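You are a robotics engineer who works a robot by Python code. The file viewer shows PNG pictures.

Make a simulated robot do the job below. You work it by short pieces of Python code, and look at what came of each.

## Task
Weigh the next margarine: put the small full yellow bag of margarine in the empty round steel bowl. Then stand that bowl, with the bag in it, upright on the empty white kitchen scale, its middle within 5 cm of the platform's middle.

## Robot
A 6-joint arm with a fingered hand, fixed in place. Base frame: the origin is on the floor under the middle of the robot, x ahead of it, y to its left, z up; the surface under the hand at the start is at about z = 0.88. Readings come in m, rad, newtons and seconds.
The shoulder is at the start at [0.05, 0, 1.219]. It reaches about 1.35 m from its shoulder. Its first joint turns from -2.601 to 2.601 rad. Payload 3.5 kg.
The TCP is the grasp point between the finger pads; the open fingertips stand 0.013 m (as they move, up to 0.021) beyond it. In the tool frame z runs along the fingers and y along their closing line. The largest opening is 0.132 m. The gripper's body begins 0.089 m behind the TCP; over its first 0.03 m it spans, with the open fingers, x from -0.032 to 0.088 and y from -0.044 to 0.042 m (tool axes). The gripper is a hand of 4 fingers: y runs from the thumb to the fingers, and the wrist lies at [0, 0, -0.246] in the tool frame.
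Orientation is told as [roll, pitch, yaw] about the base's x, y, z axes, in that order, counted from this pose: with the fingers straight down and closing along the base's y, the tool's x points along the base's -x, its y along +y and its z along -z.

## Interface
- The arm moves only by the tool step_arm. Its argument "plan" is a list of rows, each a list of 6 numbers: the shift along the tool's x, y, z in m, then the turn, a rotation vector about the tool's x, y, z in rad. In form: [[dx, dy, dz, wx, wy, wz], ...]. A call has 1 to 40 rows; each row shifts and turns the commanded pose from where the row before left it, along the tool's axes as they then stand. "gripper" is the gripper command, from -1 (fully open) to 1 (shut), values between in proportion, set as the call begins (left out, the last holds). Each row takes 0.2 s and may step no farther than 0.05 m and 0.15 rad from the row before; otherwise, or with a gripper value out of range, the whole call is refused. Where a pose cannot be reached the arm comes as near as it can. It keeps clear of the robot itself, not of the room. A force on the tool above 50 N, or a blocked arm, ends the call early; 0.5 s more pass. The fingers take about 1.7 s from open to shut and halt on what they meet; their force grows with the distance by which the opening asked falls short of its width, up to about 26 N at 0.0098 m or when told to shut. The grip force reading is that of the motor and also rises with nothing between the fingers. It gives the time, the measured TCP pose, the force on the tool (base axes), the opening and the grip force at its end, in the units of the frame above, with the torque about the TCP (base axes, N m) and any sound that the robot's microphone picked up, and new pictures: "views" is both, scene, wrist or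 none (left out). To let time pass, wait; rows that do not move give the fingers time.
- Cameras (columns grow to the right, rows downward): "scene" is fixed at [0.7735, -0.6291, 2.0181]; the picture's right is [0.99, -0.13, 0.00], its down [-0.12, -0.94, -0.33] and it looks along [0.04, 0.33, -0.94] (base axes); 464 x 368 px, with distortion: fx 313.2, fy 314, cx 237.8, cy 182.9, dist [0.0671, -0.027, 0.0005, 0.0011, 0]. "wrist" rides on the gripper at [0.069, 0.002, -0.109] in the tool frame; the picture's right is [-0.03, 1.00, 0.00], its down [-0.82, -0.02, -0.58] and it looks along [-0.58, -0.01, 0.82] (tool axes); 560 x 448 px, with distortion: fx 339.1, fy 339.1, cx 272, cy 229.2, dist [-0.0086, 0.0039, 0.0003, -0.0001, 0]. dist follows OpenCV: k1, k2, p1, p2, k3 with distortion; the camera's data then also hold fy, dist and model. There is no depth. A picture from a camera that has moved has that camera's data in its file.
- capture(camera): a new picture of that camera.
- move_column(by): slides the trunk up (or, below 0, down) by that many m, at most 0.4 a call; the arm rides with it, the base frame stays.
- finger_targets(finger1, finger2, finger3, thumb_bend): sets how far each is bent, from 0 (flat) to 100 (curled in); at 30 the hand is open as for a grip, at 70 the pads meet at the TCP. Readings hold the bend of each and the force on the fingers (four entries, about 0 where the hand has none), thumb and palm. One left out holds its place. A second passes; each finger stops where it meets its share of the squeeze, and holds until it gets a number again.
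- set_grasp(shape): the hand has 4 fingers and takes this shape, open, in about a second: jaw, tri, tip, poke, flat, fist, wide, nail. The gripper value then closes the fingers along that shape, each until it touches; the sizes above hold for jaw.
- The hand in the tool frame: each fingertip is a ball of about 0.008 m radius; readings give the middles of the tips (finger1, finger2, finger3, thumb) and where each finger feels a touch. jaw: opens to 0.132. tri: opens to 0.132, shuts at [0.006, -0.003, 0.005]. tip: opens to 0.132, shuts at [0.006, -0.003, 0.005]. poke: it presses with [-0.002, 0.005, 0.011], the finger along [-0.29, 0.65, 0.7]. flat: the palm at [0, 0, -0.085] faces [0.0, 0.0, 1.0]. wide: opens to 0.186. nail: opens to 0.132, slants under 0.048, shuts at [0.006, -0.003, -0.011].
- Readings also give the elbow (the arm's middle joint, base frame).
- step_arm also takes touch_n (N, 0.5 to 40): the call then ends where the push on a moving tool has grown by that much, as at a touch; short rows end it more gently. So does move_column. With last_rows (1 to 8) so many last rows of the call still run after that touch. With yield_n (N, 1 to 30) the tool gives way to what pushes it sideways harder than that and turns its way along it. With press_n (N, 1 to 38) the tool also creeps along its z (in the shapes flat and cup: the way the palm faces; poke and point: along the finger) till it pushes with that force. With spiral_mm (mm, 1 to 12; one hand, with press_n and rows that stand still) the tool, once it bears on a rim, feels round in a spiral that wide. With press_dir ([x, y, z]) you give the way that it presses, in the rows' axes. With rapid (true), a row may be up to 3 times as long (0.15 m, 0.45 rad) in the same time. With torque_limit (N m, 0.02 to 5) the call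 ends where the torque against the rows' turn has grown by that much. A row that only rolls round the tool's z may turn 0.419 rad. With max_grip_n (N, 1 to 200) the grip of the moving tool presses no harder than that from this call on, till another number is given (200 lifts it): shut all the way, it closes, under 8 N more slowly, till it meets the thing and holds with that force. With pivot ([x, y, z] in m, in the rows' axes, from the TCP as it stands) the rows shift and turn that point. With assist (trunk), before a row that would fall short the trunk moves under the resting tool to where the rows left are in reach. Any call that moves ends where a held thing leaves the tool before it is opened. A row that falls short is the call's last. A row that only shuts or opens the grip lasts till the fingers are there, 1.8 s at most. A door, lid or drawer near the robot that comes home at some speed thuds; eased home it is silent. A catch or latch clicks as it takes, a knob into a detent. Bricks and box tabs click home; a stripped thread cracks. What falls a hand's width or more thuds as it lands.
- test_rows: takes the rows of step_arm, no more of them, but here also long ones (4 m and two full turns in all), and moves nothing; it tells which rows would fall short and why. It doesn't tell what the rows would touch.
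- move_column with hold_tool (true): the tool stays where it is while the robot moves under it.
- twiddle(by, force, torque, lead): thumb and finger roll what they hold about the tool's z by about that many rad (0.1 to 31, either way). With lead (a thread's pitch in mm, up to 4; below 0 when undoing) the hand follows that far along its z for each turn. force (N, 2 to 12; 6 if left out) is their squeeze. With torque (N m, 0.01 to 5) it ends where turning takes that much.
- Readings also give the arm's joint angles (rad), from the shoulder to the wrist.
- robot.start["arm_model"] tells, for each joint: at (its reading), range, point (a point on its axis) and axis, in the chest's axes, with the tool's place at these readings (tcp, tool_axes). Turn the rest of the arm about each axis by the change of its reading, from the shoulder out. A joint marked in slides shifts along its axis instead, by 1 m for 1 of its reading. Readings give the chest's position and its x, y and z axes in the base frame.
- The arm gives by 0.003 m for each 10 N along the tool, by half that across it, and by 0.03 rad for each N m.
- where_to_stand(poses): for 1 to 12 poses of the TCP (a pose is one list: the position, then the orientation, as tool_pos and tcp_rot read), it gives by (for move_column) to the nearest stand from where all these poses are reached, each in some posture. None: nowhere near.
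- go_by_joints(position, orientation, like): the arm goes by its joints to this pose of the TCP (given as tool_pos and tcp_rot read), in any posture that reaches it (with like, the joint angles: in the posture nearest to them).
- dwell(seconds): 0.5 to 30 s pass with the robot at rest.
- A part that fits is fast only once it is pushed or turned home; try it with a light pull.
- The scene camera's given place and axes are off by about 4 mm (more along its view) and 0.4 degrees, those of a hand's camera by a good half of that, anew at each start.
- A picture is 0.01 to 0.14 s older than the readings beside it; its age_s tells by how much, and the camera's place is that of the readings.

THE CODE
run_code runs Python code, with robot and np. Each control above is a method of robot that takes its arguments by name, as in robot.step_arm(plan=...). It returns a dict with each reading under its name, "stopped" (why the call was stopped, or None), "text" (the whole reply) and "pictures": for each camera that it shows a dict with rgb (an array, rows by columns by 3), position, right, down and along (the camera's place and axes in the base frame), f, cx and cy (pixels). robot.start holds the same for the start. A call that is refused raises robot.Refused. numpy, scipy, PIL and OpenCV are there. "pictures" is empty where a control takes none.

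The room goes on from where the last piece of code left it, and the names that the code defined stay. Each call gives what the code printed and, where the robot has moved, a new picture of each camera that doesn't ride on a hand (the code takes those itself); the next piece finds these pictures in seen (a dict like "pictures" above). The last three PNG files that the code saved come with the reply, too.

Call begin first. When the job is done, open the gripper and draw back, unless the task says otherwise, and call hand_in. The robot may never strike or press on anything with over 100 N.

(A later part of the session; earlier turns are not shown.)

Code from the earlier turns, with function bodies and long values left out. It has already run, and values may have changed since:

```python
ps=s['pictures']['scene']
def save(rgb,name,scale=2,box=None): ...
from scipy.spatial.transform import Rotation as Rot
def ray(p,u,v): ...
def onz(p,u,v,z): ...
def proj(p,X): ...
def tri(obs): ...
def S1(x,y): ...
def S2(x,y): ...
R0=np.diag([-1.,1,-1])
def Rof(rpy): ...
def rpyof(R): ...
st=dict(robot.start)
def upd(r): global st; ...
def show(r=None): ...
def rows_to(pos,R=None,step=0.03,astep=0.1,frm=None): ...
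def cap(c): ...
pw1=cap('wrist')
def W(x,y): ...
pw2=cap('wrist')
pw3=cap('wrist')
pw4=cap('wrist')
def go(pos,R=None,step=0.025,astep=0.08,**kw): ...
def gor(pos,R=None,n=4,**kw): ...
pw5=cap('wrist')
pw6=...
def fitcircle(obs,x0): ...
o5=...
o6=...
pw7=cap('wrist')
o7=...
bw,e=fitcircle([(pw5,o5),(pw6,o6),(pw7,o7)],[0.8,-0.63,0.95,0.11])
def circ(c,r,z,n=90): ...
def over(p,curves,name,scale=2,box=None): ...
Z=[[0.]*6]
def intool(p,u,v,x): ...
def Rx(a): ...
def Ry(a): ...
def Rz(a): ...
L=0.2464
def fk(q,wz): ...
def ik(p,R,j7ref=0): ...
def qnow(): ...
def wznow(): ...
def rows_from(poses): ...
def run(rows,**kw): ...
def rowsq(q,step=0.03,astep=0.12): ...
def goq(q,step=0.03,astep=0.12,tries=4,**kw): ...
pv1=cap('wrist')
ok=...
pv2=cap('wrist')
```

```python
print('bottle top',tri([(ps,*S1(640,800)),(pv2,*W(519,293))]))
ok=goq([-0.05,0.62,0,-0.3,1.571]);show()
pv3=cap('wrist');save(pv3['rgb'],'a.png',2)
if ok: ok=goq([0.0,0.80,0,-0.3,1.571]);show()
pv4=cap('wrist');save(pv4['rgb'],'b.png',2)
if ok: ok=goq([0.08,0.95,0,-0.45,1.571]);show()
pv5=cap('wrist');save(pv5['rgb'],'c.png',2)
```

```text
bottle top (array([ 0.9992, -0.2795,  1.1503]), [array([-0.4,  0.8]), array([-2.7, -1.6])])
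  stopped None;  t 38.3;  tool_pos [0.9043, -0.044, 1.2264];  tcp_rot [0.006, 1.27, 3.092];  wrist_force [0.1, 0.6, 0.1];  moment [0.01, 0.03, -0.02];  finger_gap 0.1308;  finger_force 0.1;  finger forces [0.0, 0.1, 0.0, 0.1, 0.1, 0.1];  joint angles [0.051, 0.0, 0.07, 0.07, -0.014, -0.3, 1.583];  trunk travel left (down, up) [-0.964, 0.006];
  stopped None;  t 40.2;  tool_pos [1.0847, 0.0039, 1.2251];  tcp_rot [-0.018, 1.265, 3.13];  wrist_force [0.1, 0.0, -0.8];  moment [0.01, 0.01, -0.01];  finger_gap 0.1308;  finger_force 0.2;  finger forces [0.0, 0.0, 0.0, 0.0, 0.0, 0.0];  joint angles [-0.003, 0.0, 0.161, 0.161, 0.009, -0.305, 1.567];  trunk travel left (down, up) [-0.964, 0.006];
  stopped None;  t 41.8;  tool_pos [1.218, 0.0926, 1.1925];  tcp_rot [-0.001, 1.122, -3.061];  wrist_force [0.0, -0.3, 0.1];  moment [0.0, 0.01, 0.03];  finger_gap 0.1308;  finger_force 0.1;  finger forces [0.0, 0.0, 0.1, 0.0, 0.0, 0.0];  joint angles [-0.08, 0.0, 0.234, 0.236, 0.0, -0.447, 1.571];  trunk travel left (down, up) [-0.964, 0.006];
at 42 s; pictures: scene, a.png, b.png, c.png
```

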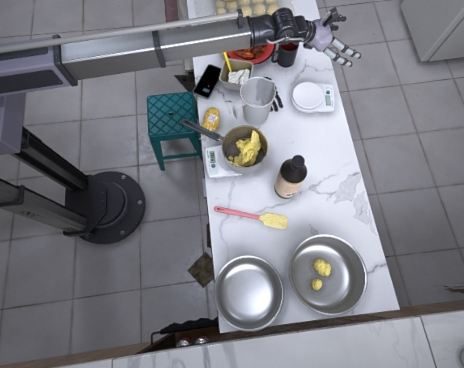

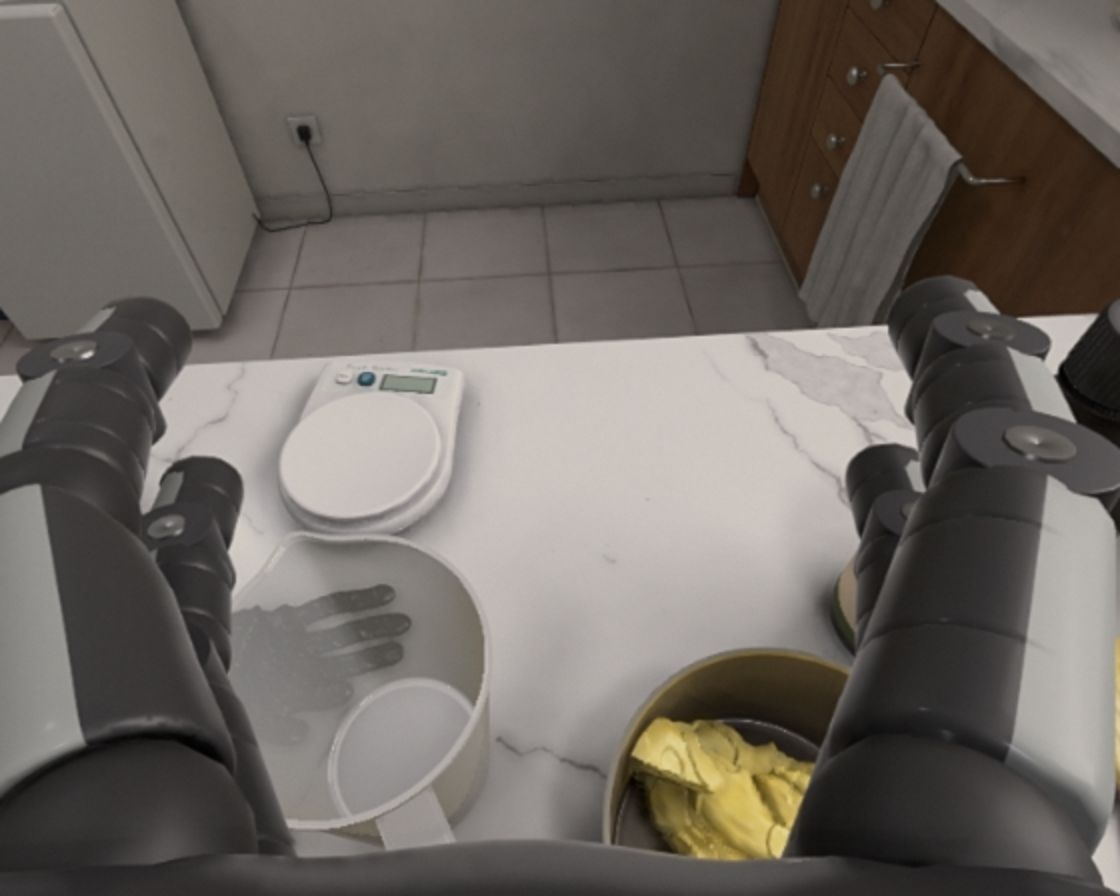

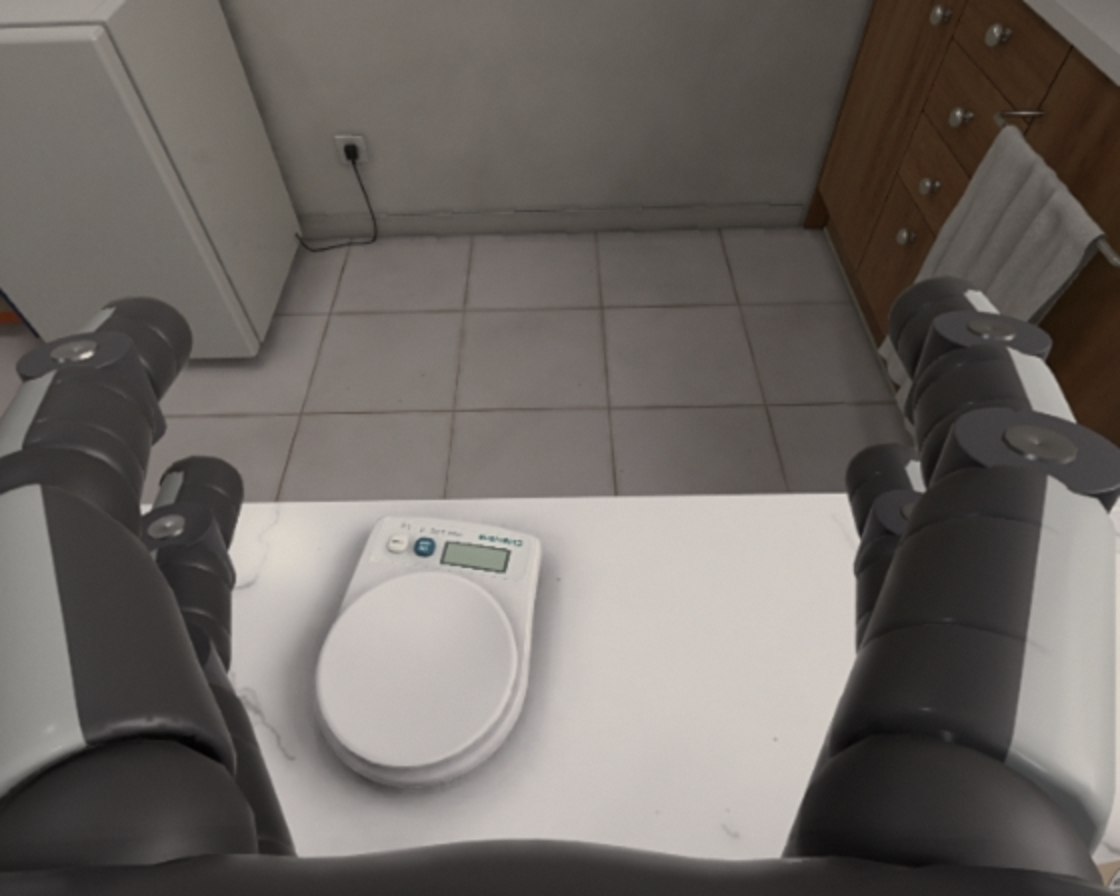

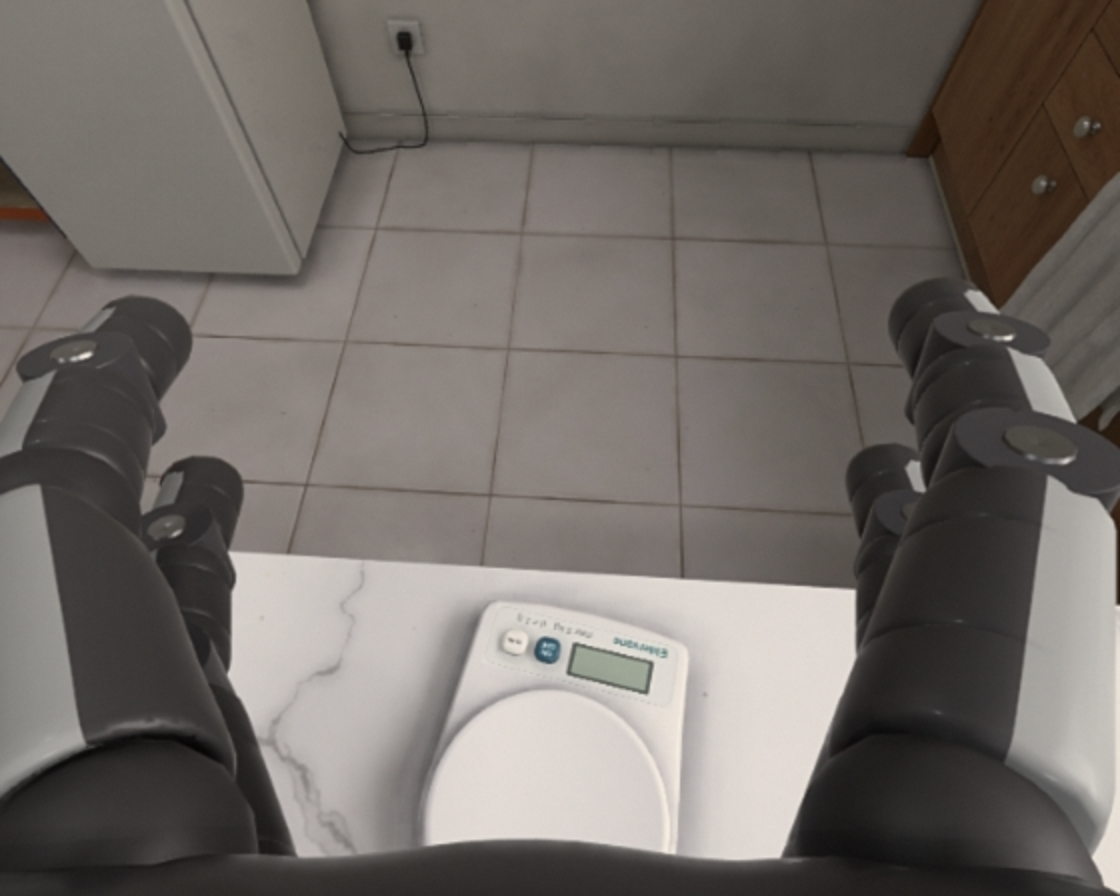

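```python
obs=[(pv3,[W(*a) for a in [(280,468),(300,422),(340,398),(385,391),(425,408),(441,445),(425,487),(385,513),(340,520),(298,505)]]),
     (pv4,[W(*a) for a in [(317,680),(335,625),(380,585),(435,571),(490,594),(517,655),(503,715),(460,756),(405,768),(345,742)]]),
     (pv5,[W(*a) for a in [(425,820),(440,760),(485,708),(550,689),(615,713),(658,770),(670,830)]])]
sc,e=fitcircle(obs,[1.157,0.096,0.915,0.06]);print('scale',sc,e)
print('btn',tri([(pv3,*W(366,379)),(pv4,*W(424,547)),(pv5,*W(547,650))]), onz(ps,*S1(790,461),0.905))
obs=[(pv3,[W(*a) for a in [(380,537),(450,566),(488,630),(485,710),(440,778),(380,818),(310,829)]]),
     (pw1,[W(*a) for a in [(230,668),(310,676),(400,707),(455,757),(473,800)]]),
     (pw2,[W(*a) for a in [(300,792),(400,773),(490,785),(560,825)]]),
     (pw3,[W(*a) for a in [(470,826),(580,800),(680,815),(740,848)]]),
     (ps,[S1(*a) for a in [(350,462),(380,405),(440,384),(440,537),(385,520),(510,505)]])]
jg,e=fitcircle(obs,[0.935,0.05,1.05,0.06]);print('jug',jg,e)
obs=[(pv1,[W(*a) for a in [(297,330),(330,268),(400,228),(470,215),(560,238),(617,300),(590,370),(520,415),(430,432),(340,405)]]),
     (pv2,[W(*a) for a in [(760,310),(790,256),(870,235),(980,258),(1070,315),(1113,380),(790,385),(850,432)]]),
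     (ps,[S2(*a) for a in [(497,510),(530,395),(665,320),(800,375),(887,530),(830,670),(710,728),(570,660)]])]
bb,e=fitcircle(obs,[1.06,-0.6,0.98,0.125]);print('big',bb,e)
obs=[(pv2,[W(*a) for a in [(240,688),(340,650),(440,676),(500,760),(511,830)]]),
     (pv3,[W(*a) for a in [(603,820),(625,730),(690,665),(760,647),(845,666)]]),
     (pw4,[W(*a) for a in [(410,840),(470,790),(570,771),(660,783),(726,845)]])]
pt,e=fitcircle(obs,[0.86,-0.15,1.0,0.08]);print('pot',pt,e)
o8=[W(*a) for a in [(525,550),(560,460),(630,412),(700,404),(790,428),(545,620),(610,690),(710,728),(800,716)]]
print('bowl',fitcircle([(pw5,o5),(pw6,o6),(pw7,o7),(pv1,o8)],bw))
print('bottle base', onz(pv2,*W(540,645),0.878), [onz(pv2,*W(*a),1.075) for a in [(442,430),(613,430)]])
print('counter edge',tri([(pv1,*W(466,175)),(pv2,*W(861,192))]))
```

```text
scale [1.1578 0.0927 0.9099 0.063 ] 0.001974488125650417
btn (array([1.2436, 0.0992, 0.9035]), [array([-0.2, -0.1]), array([0.2, 0.2]), array([ 0. , -0.1])]) [1.2448 0.1056 0.905 ]
jug [0.933  0.0486 1.0379 0.0647] 0.006917848219607697
big [ 1.0626 -0.6032  0.9822  0.1205] 0.008053527837494565
pot [ 0.8652 -0.1441  0.992   0.0825] 0.0014222819630005656
bowl (array([ 0.809 , -0.6335,  0.9631,  0.1113]), np.float64(0.004319446862591919))
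bottle base [ 0.9626 -0.271   0.878 ] [array([ 1.0016, -0.2394,  1.075 ]), array([ 0.975 , -0.3177,  1.075 ])]
counter edge (array([ 1.3577, -0.7801,  0.8947]), [array([0.1, 0.7]), array([ 0.1, -0.7])])
at 42 s; pictures: none, as the robot has not moved
```

```python
ok=goq([0.15,0.62,0,-0.45,1.571])
if ok: ok=goq([0.15,0.62,0,-1.571,1.571])
Rb=Rof([0,0,np.radians(-108)])
qb,_=ik([0.751,0.044,1.052],Rb);print(qb)
if ok: ok=goq([0.15,0.62,0,-1.571,qb[4]],gripper=-0.6)
if ok: ok=goq(qb)
show()
pb1=cap('wrist')
over(pb1,[np.array([[0.751,0.044,0.892]])+np.outer(np.linspace(-.05,.05,30),Rb[:,0]),np.array([[0.751,0.044,0.892]])+np.outer(np.linspace(-.05,.05,30),Rb[:,1])],'a.png')
```

```text
!! out of reach, approached as far as the arm can: row 8 (row 8: the arm can't take that pose from this posture; short by 0.018 m and 0.07 rad)
[ 0.0627  0.7024  0.     -1.5708  0.3768]
  stopped None;  t 51.6;  tool_pos [0.751, 0.0434, 1.0521];  tcp_rot [0.003, -0.001, -1.889];  wrist_force [-0.3, -1.0, -0.3];  moment [0.04, 0.02, 0.01];  finger_gap 0.1047;  finger_force 0.1;  finger forces [0.2, 0.1, 0.0, 0.1, 0.0, 0.1];  joint angles [-0.063, 0.0, 0.112, 0.112, -0.002, -1.567, 0.38];  trunk travel left (down, up) [-0.964, 0.006];
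at 52 s; pictures: scene, a.png
```

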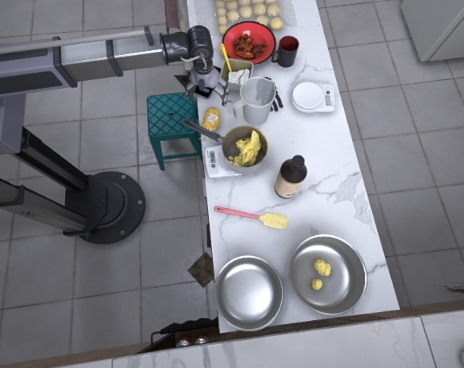

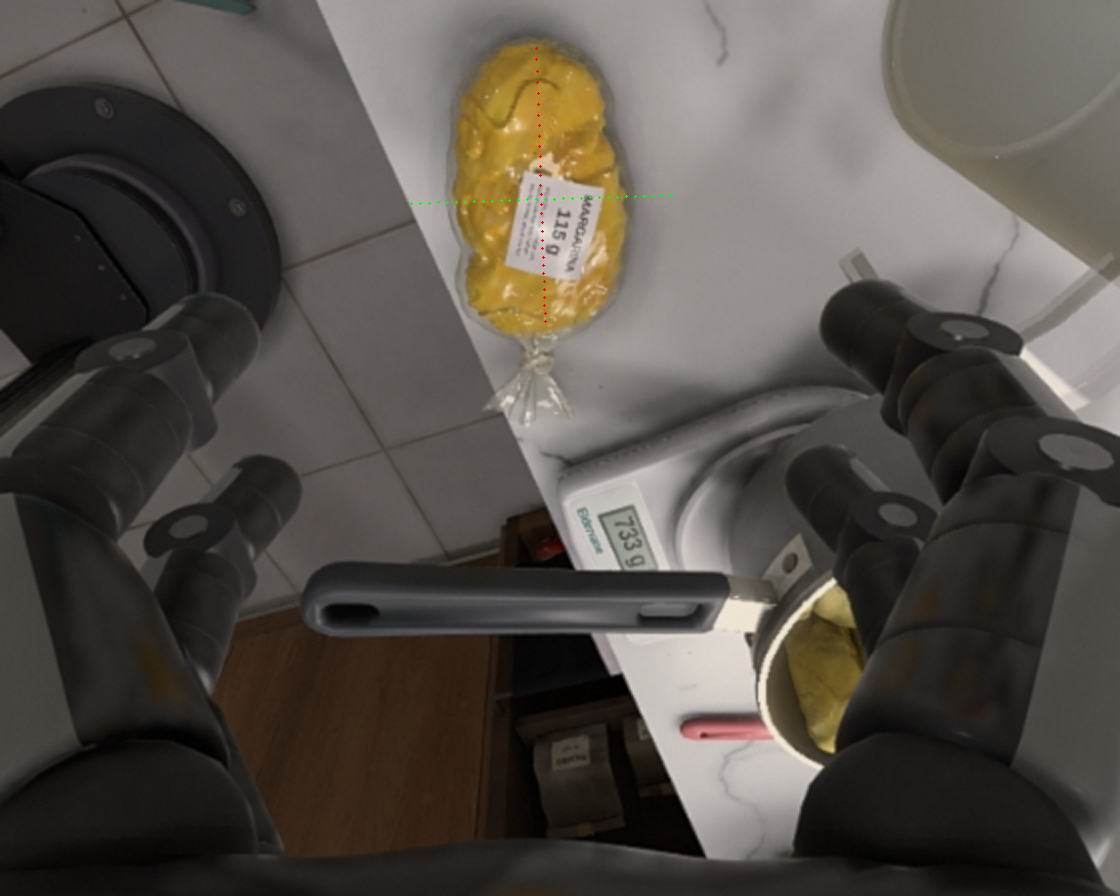

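```python
def col(by,**kw):
    r=upd(robot.move_column(by=float(by),**kw))
    for l in r['text'].split('\n'):
        if any(k in l for k in ['reach','sound','heard','short','touch']): print('!!',l)
    if r['stopped']: print('STOPPED',r['stopped'])
    return not r['stopped']
col(0.95-st['tool_pos'][2],touch_n=6);show()
pb2=cap('wrist')
over(pb2,[np.array([[0.751,0.044,0.892]])+np.outer(np.linspace(-.05,.05,30),Rb[:,0]),np.array([[0.751,0.044,0.892]])+np.outer(np.linspace(-.05,.05,30),Rb[:,1])],'a.png')
```

```text
stopped None;  t 58.5;  tool_pos [0.7517, 0.0438, 0.9504];  tcp_rot [0.003, -0.001, -1.889];  wrist_force [0.3, -0.5, 0.0];  moment [-0.02, 0.0, 0.03];  finger_gap 0.1047;  finger_force 0.1;  finger forces [0.0, 0.0, 0.0, 0.1, 0.0, 0.1];  joint angles [-0.063, 0.0, 0.112, 0.112, -0.002, -1.567, 0.38];  trunk travel left (down, up) [-0.862, 0.108];
at 59 s; pictures: scene, a.png
```

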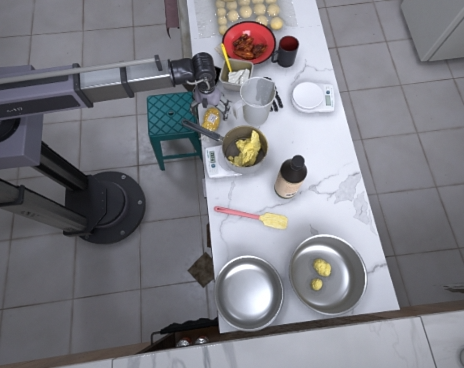

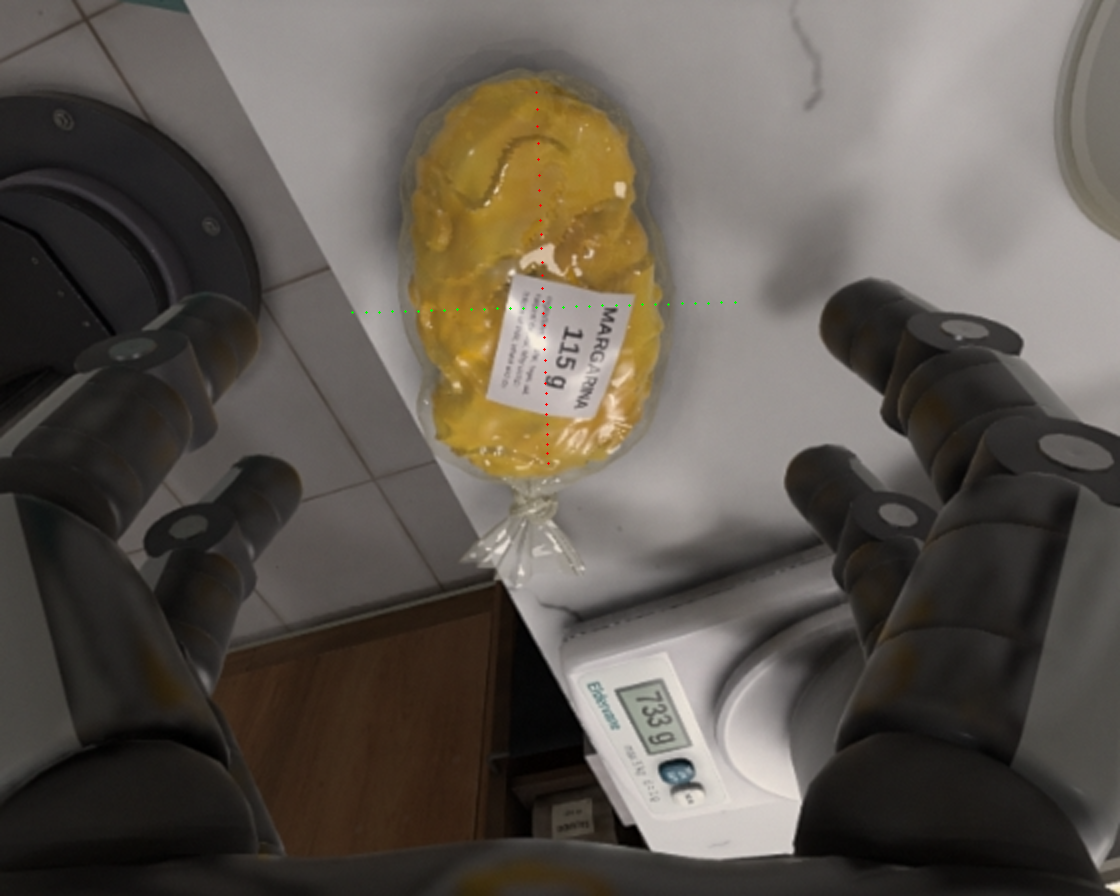

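```python
col(0.90-st['tool_pos'][2],touch_n=4);show()
if not st['stopped']:
    for i in range(5):
        col(-0.003,touch_n=3);show()
        if st['stopped'] or st['wrist_force'][2]>2 or max(st['finger forces'])>0.8: break
pb3=cap('wrist');save(pb3['rgb'],'a.png')
```

```text
stopped None;  t 62.1;  tool_pos [0.7516, 0.0427, 0.8996];  tcp_rot [0.003, -0.001, -1.889];  wrist_force [0.5, 0.4, 0.1];  moment [-0.01, -0.02, -0.04];  finger_gap 0.1047;  finger_force 0.0;  finger forces [0.0, 0.1, 0.1, 0.0, 0.0, 0.0];  joint angles [-0.063, 0.0, 0.112, 0.112, -0.002, -1.567, 0.38];  trunk travel left (down, up) [-0.811, 0.159];
  stopped None;  t 62.9;  tool_pos [0.7527, 0.0425, 0.8959];  tcp_rot [0.003, -0.001, -1.889];  wrist_force [-0.5, 0.2, 1.3];  moment [0.01, 0.03, 0.0];  finger_gap 0.1047;  finger_force 0.1;  finger forces [0.0, 0.0, 0.0, 0.0, 0.0, 0.0];  joint angles [-0.063, 0.0, 0.112, 0.112, -0.002, -1.567, 0.38];  trunk travel left (down, up) [-0.808, 0.162];
  stopped None;  t 63.7;  tool_pos [0.753, 0.0425, 0.8946];  tcp_rot [0.003, -0.001, -1.889];  wrist_force [-0.2, 0.4, -0.6];  moment [0.01, 0.0, 0.0];  finger_gap 0.1047;  finger_force 0.0;  finger forces [0.0, 0.0, 0.0, 0.0, 0.1, 0.0];  joint angles [-0.063, 0.0, 0.112, 0.112, -0.002, -1.567, 0.38];  trunk travel left (down, up) [-0.805, 0.165];
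STOPPED the force on the tool changed by as much as was asked; the commanded pose is now the measured one
  stopped the force on the tool changed by as much as was asked; the commanded pose is now the measured one;  t 64.6;  tool_pos [0.7525, 0.0425, 0.8941];  tcp_rot [0.007, 0.001, -1.89];  wrist_force [0.9, 0.8, 0.9];  moment [0.03, 0.0, 0.02];  finger_gap 0.1047;  finger_force 0.1;  finger forces [0.0, 0.0, 0.1, 0.1, 0.3, 0.1];  joint angles [-0.063, 0.0, 0.11, 0.11, -0.002, -1.566, 0.38];  trunk travel left (down, up) [-0.804, 0.166];
at 65 s; pictures: scene, a.png
```

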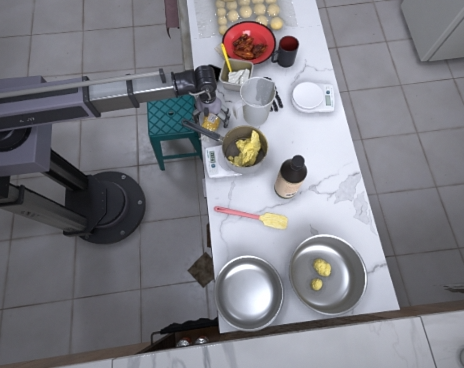

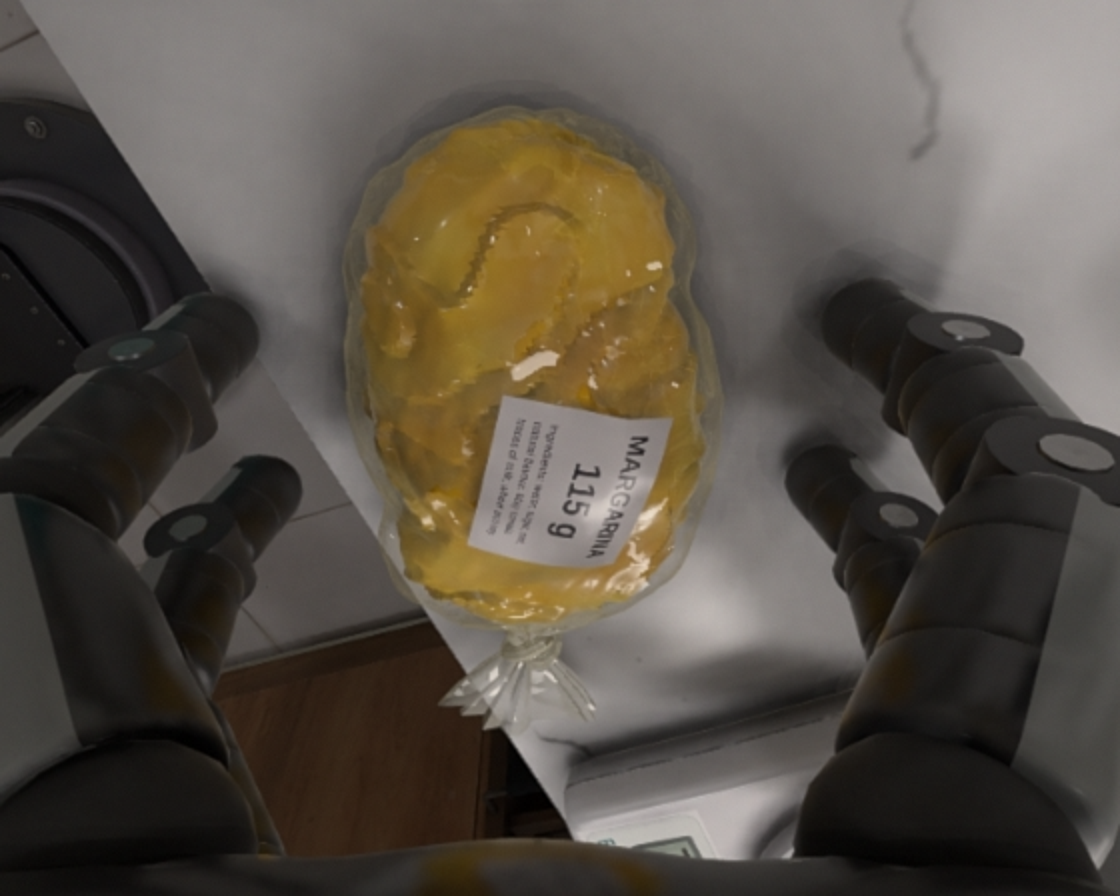

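```python
col(0.0025);
run([[0,-0.002,0,0,0,0]])
r=upd(robot.step_arm(plan=Z*10,gripper=1,max_grip_n=10));print(r['text'])
pb4=cap('wrist');save(pb4['rgb'],'a.png')
```

```text
t: 70.1
tool_pos: [0.7497, 0.0431, 0.8946]
tcp_rot: [0.003, -0.001, -1.889]
wrist_force: [0.1, -0.2, -0.7]
mean force: [0.02, -0.02, 0.12]
moment: [-0.02, -0.01, -0.05]
finger_gap: 0.0474
finger_force: 9.7
shape: jaw
bend: [57.0, 55.0, 56.0, 55.0]
finger forces: [0.0, 0.0, 0.0, 0.1, 0.0, 0.1]
fingertips: [[0.0182, 0.0295, 0.0041], [-0.0178, 0.0337, 0.0048], [-0.018, -0.0306, 0.0052], [0.0188, -0.0306, 0.0053]]
joint angles: [-0.063, 0.0, 0.11, 0.11, -0.002, -1.567, 0.38]
elbow: [0.6508, 0.0373, 1.1418]
joints allow a turn about the tool's z of: [2.618, -3.316]
trunk travel left (down, up): [-0.807, 0.163]
chest position: [0.0004, 0.0009, 1.1413]
chest axes: [[1.0, 0.0, -0.0001], [0.0, 1.0, 0.0], [0.0001, 0.0, 1.0]]
at 70 s; pictures: scene, a.png
```

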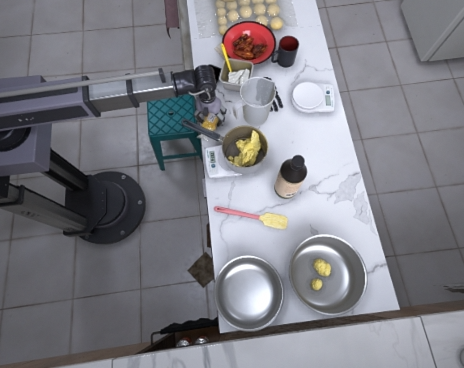

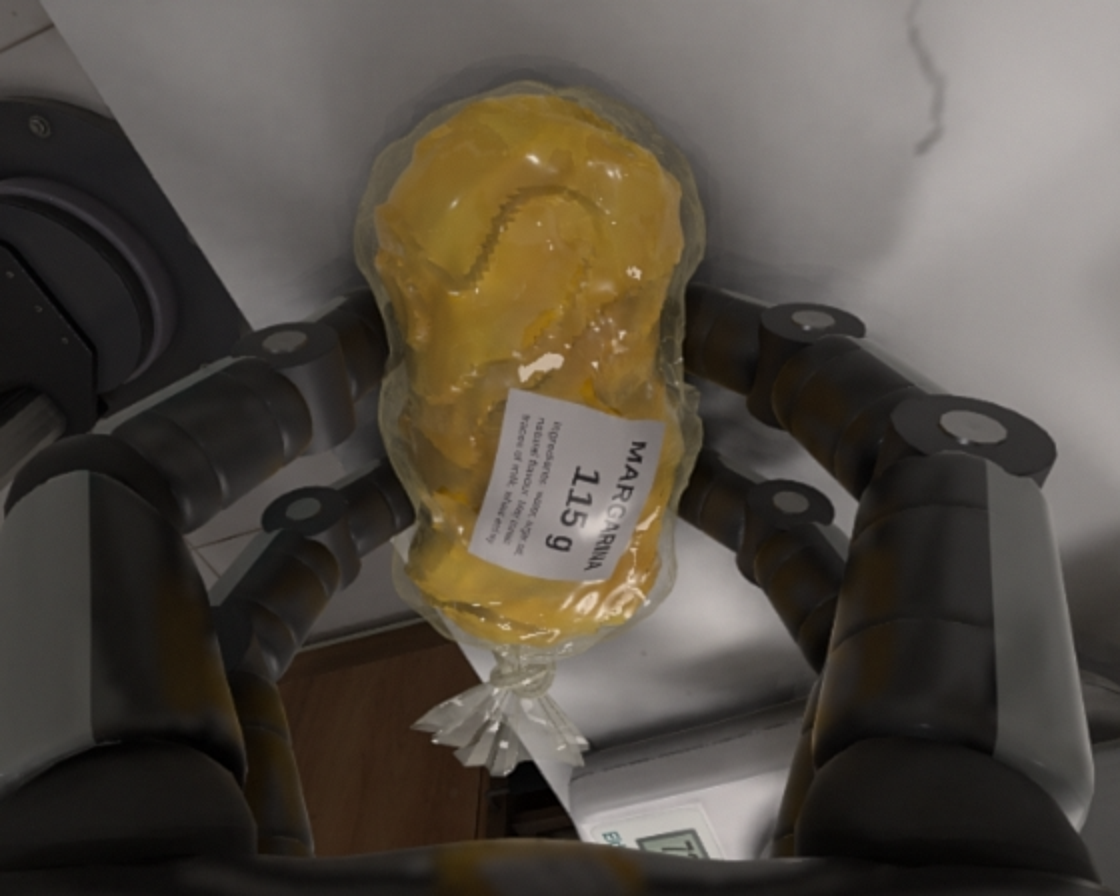

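```python
col(0.03);r=upd(robot.dwell(seconds=1.0));print(r['mean force'] if 'mean force' in r else r['text']);show()
pb5=cap('wrist');save(pb5['rgb'],'a.png')
```

```text
[-0.14, -0.1, -0.94]
  stopped None;  t 72.2;  tool_pos [0.7489, 0.0434, 0.9249];  tcp_rot [0.003, -0.001, -1.889];  wrist_force [0.1, 0.3, -1.3];  moment [-0.01, -0.05, 0.0];  finger_gap 0.0405;  finger_force 10.0;  finger forces [0.0, 0.0, 0.0, 0.0, 0.1, 0.1];  joint angles [-0.063, 0.0, 0.11, 0.11, -0.002, -1.567, 0.38];  trunk travel left (down, up) [-0.837, 0.133];
at 72 s; pictures: scene, a.png
```

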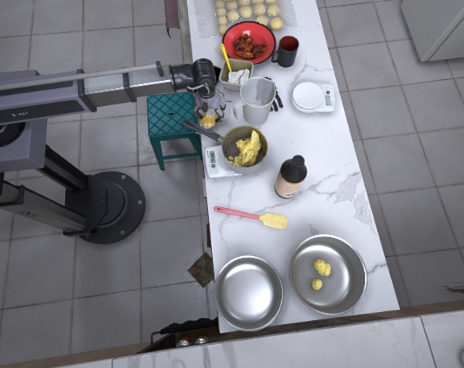

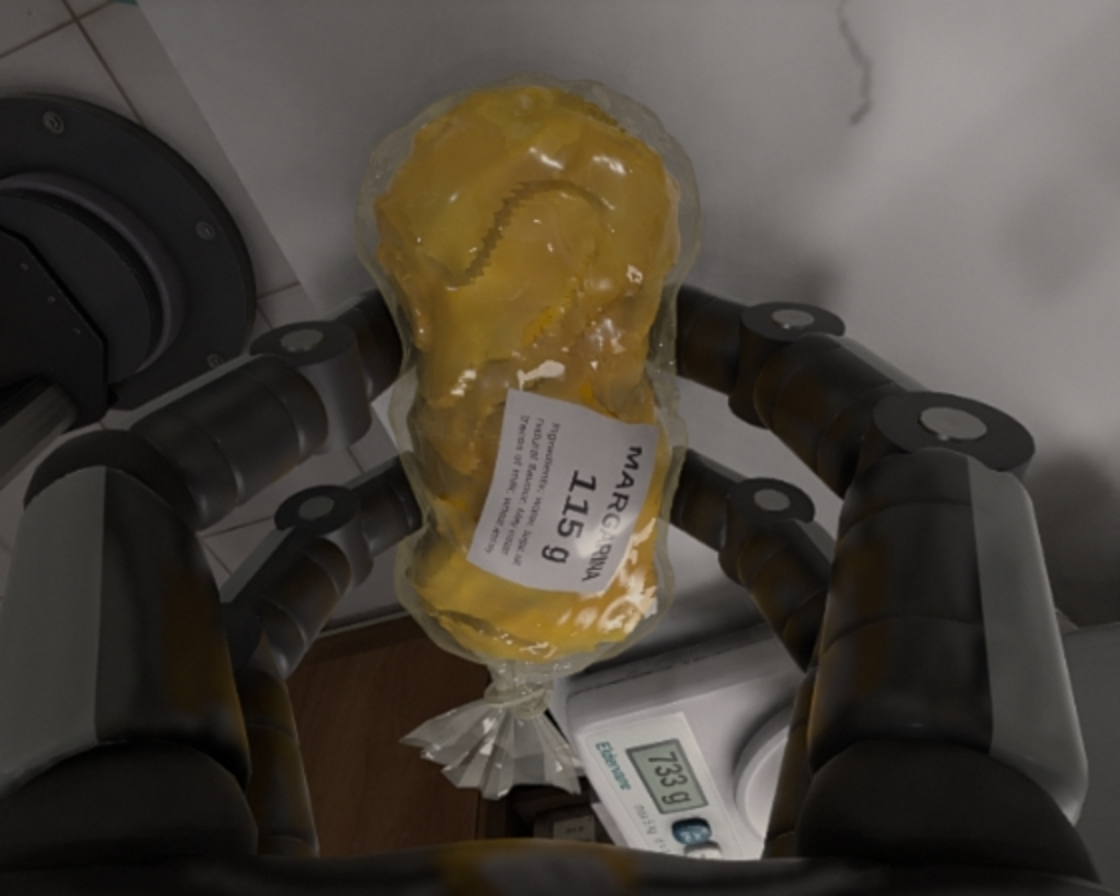

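```python
def gop(xy,R,step=0.02,astep=0.08,tries=5,**kw):
    # straight line of the TCP in xy, wrist height kept
    for t in range(tries):
        wz=wznow();p0,Ra=fk(qnow(),wz)
        rv=Rot.from_matrix(Ra.T@R).as_rotvec();d=np.array(xy)-p0[:2]
        n=max(1,int(np.ceil(max(np.linalg.norm(d)/step,np.linalg.norm(rv)/astep))))
        poses=[]
        for i in range(n+1):
            Ri=Ra@Rot.from_rotvec(rv*i/n).as_matrix()
            poses.append((np.r_[p0[:2]+d*i/n,wz+L*Ri[2,2]],Ri))
        ok=run(rows_from(poses),**kw)
        if ok or st['stopped']: break
    return ok
gop([0.745,0.085],Rb);show()
col(st['trunk travel left (down, up)'][1]-0.002);show()
pb6=cap('wrist');save(pb6['rgb'],'a.png')
```

```text
stopped None;  t 73.2;  tool_pos [0.7457, 0.0852, 0.9249];  tcp_rot [0.005, -0.003, -1.891];  wrist_force [0.5, -0.2, -0.5];  moment [0.02, 0.02, 0.01];  finger_gap 0.0382;  finger_force 10.3;  finger forces [0.0, 0.0, 0.0, 0.1, 0.0, 0.1];  joint angles [-0.124, 0.0, 0.11, 0.11, -0.003, -1.567, 0.442];  trunk travel left (down, up) [-0.837, 0.133];
  stopped None;  t 75.2;  tool_pos [0.7447, 0.084, 1.0561];  tcp_rot [0.003, -0.001, -1.889];  wrist_force [-0.1, 0.6, -1.2];  moment [0.0, -0.02, 0.01];  finger_gap 0.0357;  finger_force 10.0;  finger forces [0.0, 0.0, 0.0, 0.1, 0.1, 0.0];  joint angles [-0.122, 0.0, 0.11, 0.11, -0.002, -1.567, 0.44];  trunk travel left (down, up) [-0.968, 0.002];
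at 75 s; pictures: scene, a.png
```

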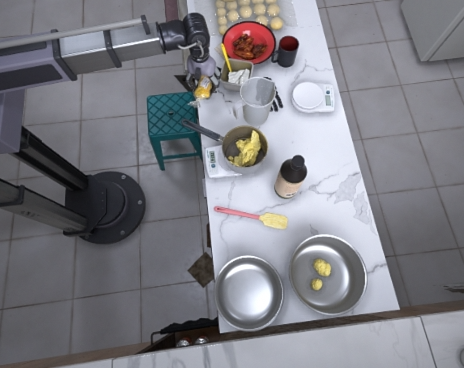

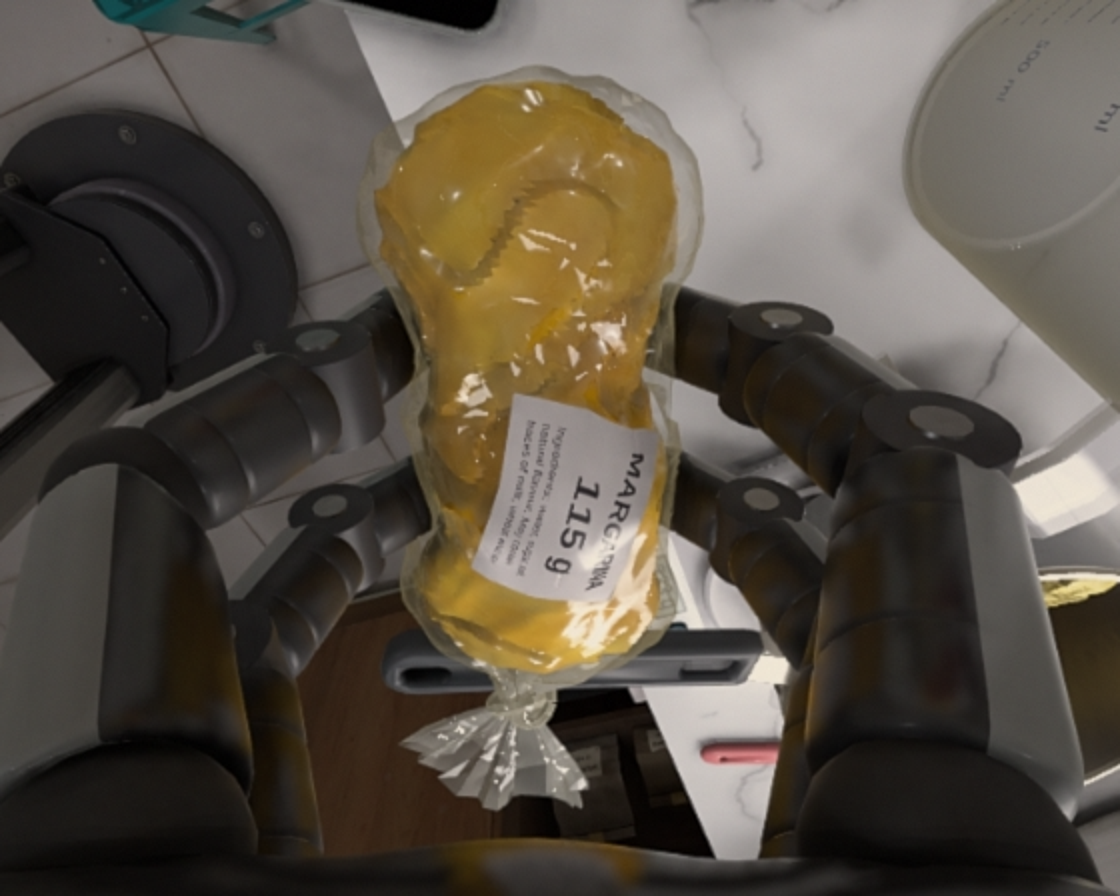

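```python
Rd=Rof([0,0,np.radians(-90)])
ok=gop([0.765,0.02],Rb,step=0.025,max_grip_n=6);show()
if ok: ok=gop([0.77,-0.35],Rd,step=0.03);show()
if ok: ok=gop([0.807,-0.620],Rd,step=0.03);show()
pb7=cap('wrist');over(pb7,[circ(bw,bw[3],bw[2])],'a.png')
```

```text
stopped None;  t 76.3;  tool_pos [0.7628, 0.0196, 1.0569];  tcp_rot [-0.004, -0.001, -1.889];  wrist_force [0.2, 0.0, -1.5];  moment [-0.01, 0.02, 0.02];  finger_gap 0.0359;  finger_force 6.4;  finger forces [0.1, 0.1, 0.0, 0.0, 0.1, 0.1];  joint angles [-0.026, 0.0, 0.117, 0.117, 0.0, -1.576, 0.344];  trunk travel left (down, up) [-0.968, 0.002];
  stopped None;  t 79.4;  tool_pos [0.7736, -0.3482, 1.0561];  tcp_rot [-0.001, -0.001, -1.564];  wrist_force [-0.1, 0.1, -1.2];  moment [-0.01, -0.02, 0.0];  finger_gap 0.0359;  finger_force 6.3;  finger forces [0.0, 0.0, 0.0, 0.1, 0.0, 0.0];  joint angles [0.447, 0.0, 0.162, 0.162, -0.002, -1.573, -0.454];  trunk travel left (down, up) [-0.968, 0.002];
  stopped None;  t 82.0;  tool_pos [0.8045, -0.6205, 1.0565];  tcp_rot [0.004, 0.0, -1.568];  wrist_force [-0.4, -0.1, -0.9];  moment [0.0, 0.02, 0.03];  finger_gap 0.0359;  finger_force 6.0;  finger forces [0.0, 0.0, 0.1, 0.0, 0.0, 0.1];  joint angles [0.689, 0.0, 0.248, 0.248, 0.002, -1.569, -0.689];  trunk travel left (down, up) [-0.968, 0.002];
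at 82 s; pictures: scene, a.png
```

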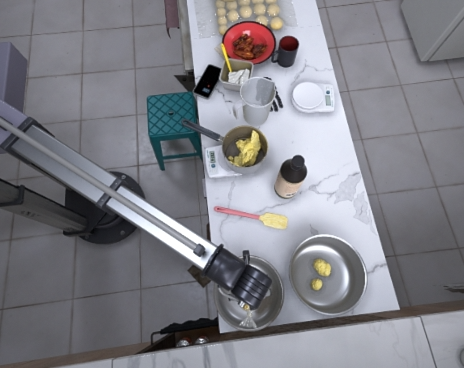

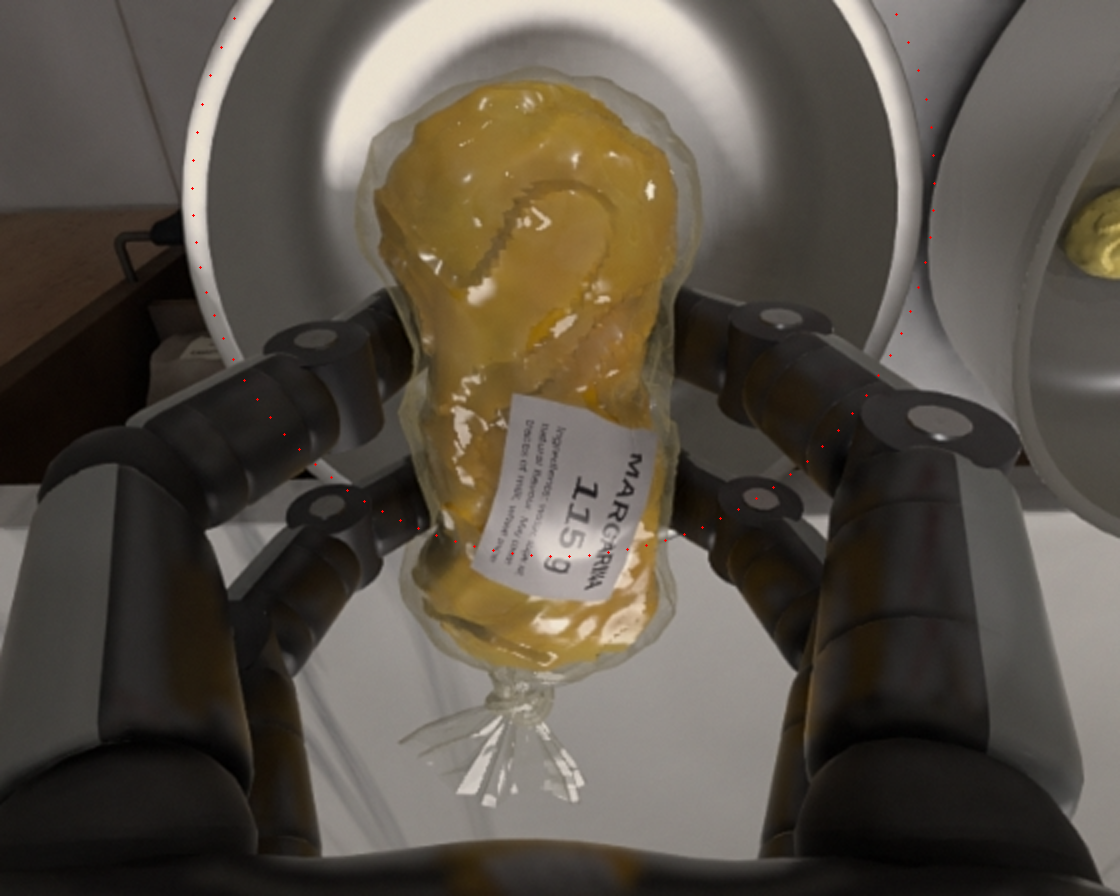

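```python
def toolz(p,u,v,z):
    Rt=Rof(st['tcp_rot']);Pt=np.array(st['tool_pos'])
    o,d=ray(p,u,v);o=Rt.T@(o-Pt);d=Rt.T@d
    return o+d*(z-o[2])/d[2]
for z in [-0.02,-0.01,0,0.01]: print(toolz(pb7,*W(490,805),z),toolz(pb7,*W(540,66),z))
gop([0.805,-0.614],Rd)
col(0.95-st['tool_pos'][2],touch_n=3);show()
pb8=cap('wrist');over(pb8,[circ(bw,bw[3],bw[2])],'a.png')
```

```text
[-0.1031 -0.0173 -0.02  ] [ 0.0597  0.0003 -0.02  ]
[-0.1221 -0.0194 -0.01  ] [ 0.0588  0.0002 -0.01  ]
[-0.141  -0.0214  0.    ] [0.058  0.0002 0.    ]
[-0.16   -0.0235  0.01  ] [0.0571 0.0001 0.01  ]
  stopped None;  t 89.9;  tool_pos [0.8055, -0.6125, 0.9491];  tcp_rot [0.004, 0.0, -1.568];  wrist_force [-0.7, -0.2, -1.7];  moment [0.04, -0.04, 0.03];  finger_gap 0.0359;  finger_force 6.3;  finger forces [0.0, 0.0, 0.0, 0.1, 0.0, 0.0];  joint angles [0.682, 0.0, 0.246, 0.246, 0.002, -1.569, -0.682];  trunk travel left (down, up) [-0.861, 0.109];
at 90 s; pictures: scene, a.png
```

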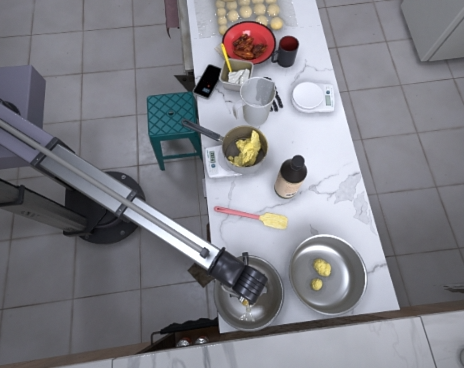

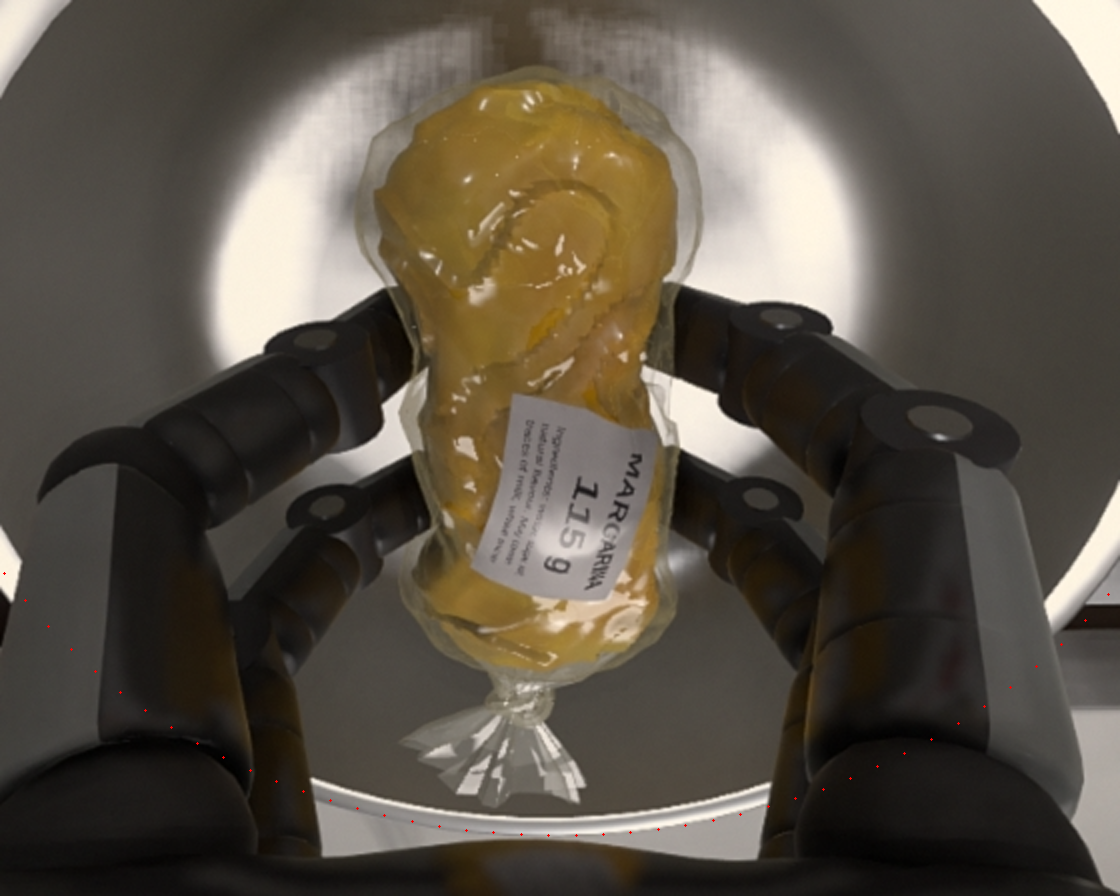

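```python
col(0.905-st['tool_pos'][2],touch_n=3);show()
for i in range(4):
    r=upd(robot.dwell(seconds=0.6));print(st['tool_pos'],r['mean force'])
    if r['mean force'][2]>-0.3 or st['tool_pos'][2]<0.897: break
    col(-0.003,touch_n=3)
pb9=cap('wrist');over(pb9,[circ(bw,bw[3],bw[2])],'a.png')
```

```text
stopped None;  t 93.1;  tool_pos [0.8077, -0.6145, 0.905];  tcp_rot [0.004, 0.0, -1.568];  wrist_force [0.6, 0.6, -0.6];  moment [0.03, -0.01, 0.04];  finger_gap 0.0359;  finger_force 6.0;  finger forces [0.0, 0.0, 0.0, 0.0, 0.0, 0.0];  joint angles [0.682, 0.0, 0.246, 0.246, 0.002, -1.569, -0.682];  trunk travel left (down, up) [-0.816, 0.154];
[0.8078, -0.6145, 0.9052] [0.3, -0.13, -1.2]
[0.8063, -0.6143, 0.9028] [0.38, 0.23, -1.06]
STOPPED the force on the tool changed by as much as was asked; the commanded pose is now the measured one
[0.8071, -0.6134, 0.8994] [-0.17, 0.17, 2.47]
at 97 s; pictures: scene, a.png
```

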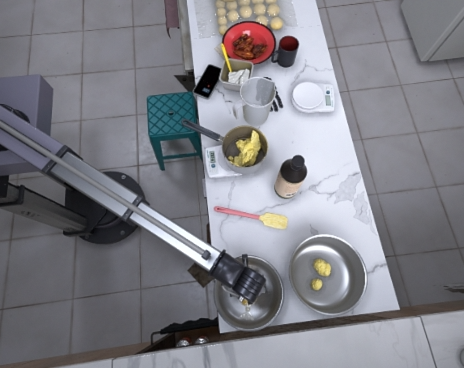

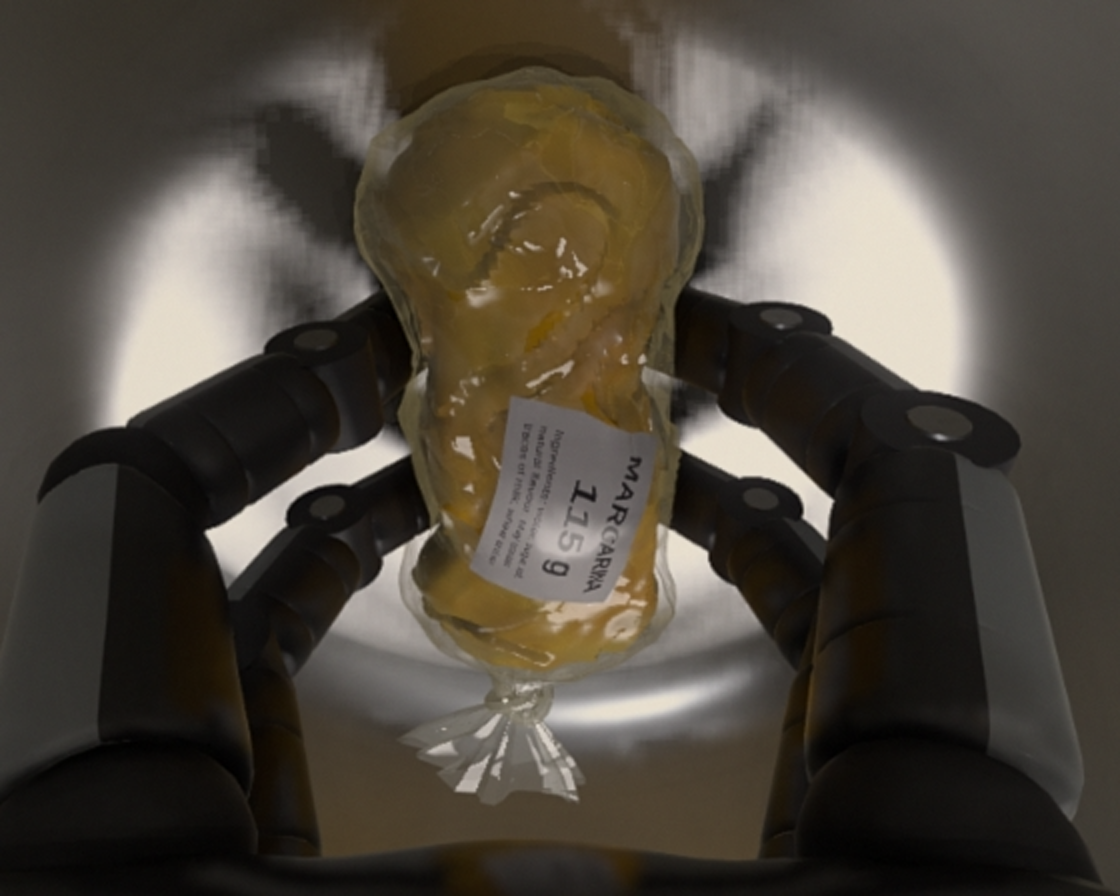

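```python
col(0.001)
r=upd(robot.step_arm(plan=Z*7,gripper=-0.37));show()
col(0.04,touch_n=4);show()
col(st['trunk travel left (down, up)'][1]-0.004);show()
run(Z*3,gripper=-1)
pb10=cap('wrist');over(pb10,[circ(bw,bw[3],bw[2])],'a.png')
```

```text
stopped None;  t 100.0;  tool_pos [0.8055, -0.6134, 0.9014];  tcp_rot [0.004, 0.0, -1.568];  wrist_force [-0.7, -0.5, 0.7];  moment [-0.01, 0.04, -0.02];  finger_gap 0.0911;  finger_force 0.0;  finger forces [0.1, 0.1, 0.0, 0.0, 0.1, 0.0];  joint angles [0.682, 0.0, 0.246, 0.246, 0.002, -1.569, -0.682];  trunk travel left (down, up) [-0.812, 0.158];
  stopped None;  t 103.0;  tool_pos [0.8063, -0.6126, 0.941];  tcp_rot [0.004, 0.0, -1.568];  wrist_force [0.3, 0.4, 0.9];  moment [0.02, -0.01, 0.05];  finger_gap 0.0908;  finger_force 0.0;  finger forces [0.0, 0.0, 0.0, 0.0, 0.0, 0.0];  joint angles [0.682, 0.0, 0.246, 0.246, 0.002, -1.569, -0.682];  trunk travel left (down, up) [-0.852, 0.118];
  stopped None;  t 104.7;  tool_pos [0.806, -0.6127, 1.0557];  tcp_rot [0.004, 0.0, -1.568];  wrist_force [-0.3, 0.2, 0.1];  moment [0.03, 0.02, -0.01];  finger_gap 0.0908;  finger_force 0.1;  finger forces [0.0, 0.0, 0.1, 0.1, 0.0, 0.0];  joint angles [0.682, 0.0, 0.246, 0.246, 0.002, -1.569, -0.682];  trunk travel left (down, up) [-0.966, 0.004];
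at 106 s; pictures: scene, a.png
```

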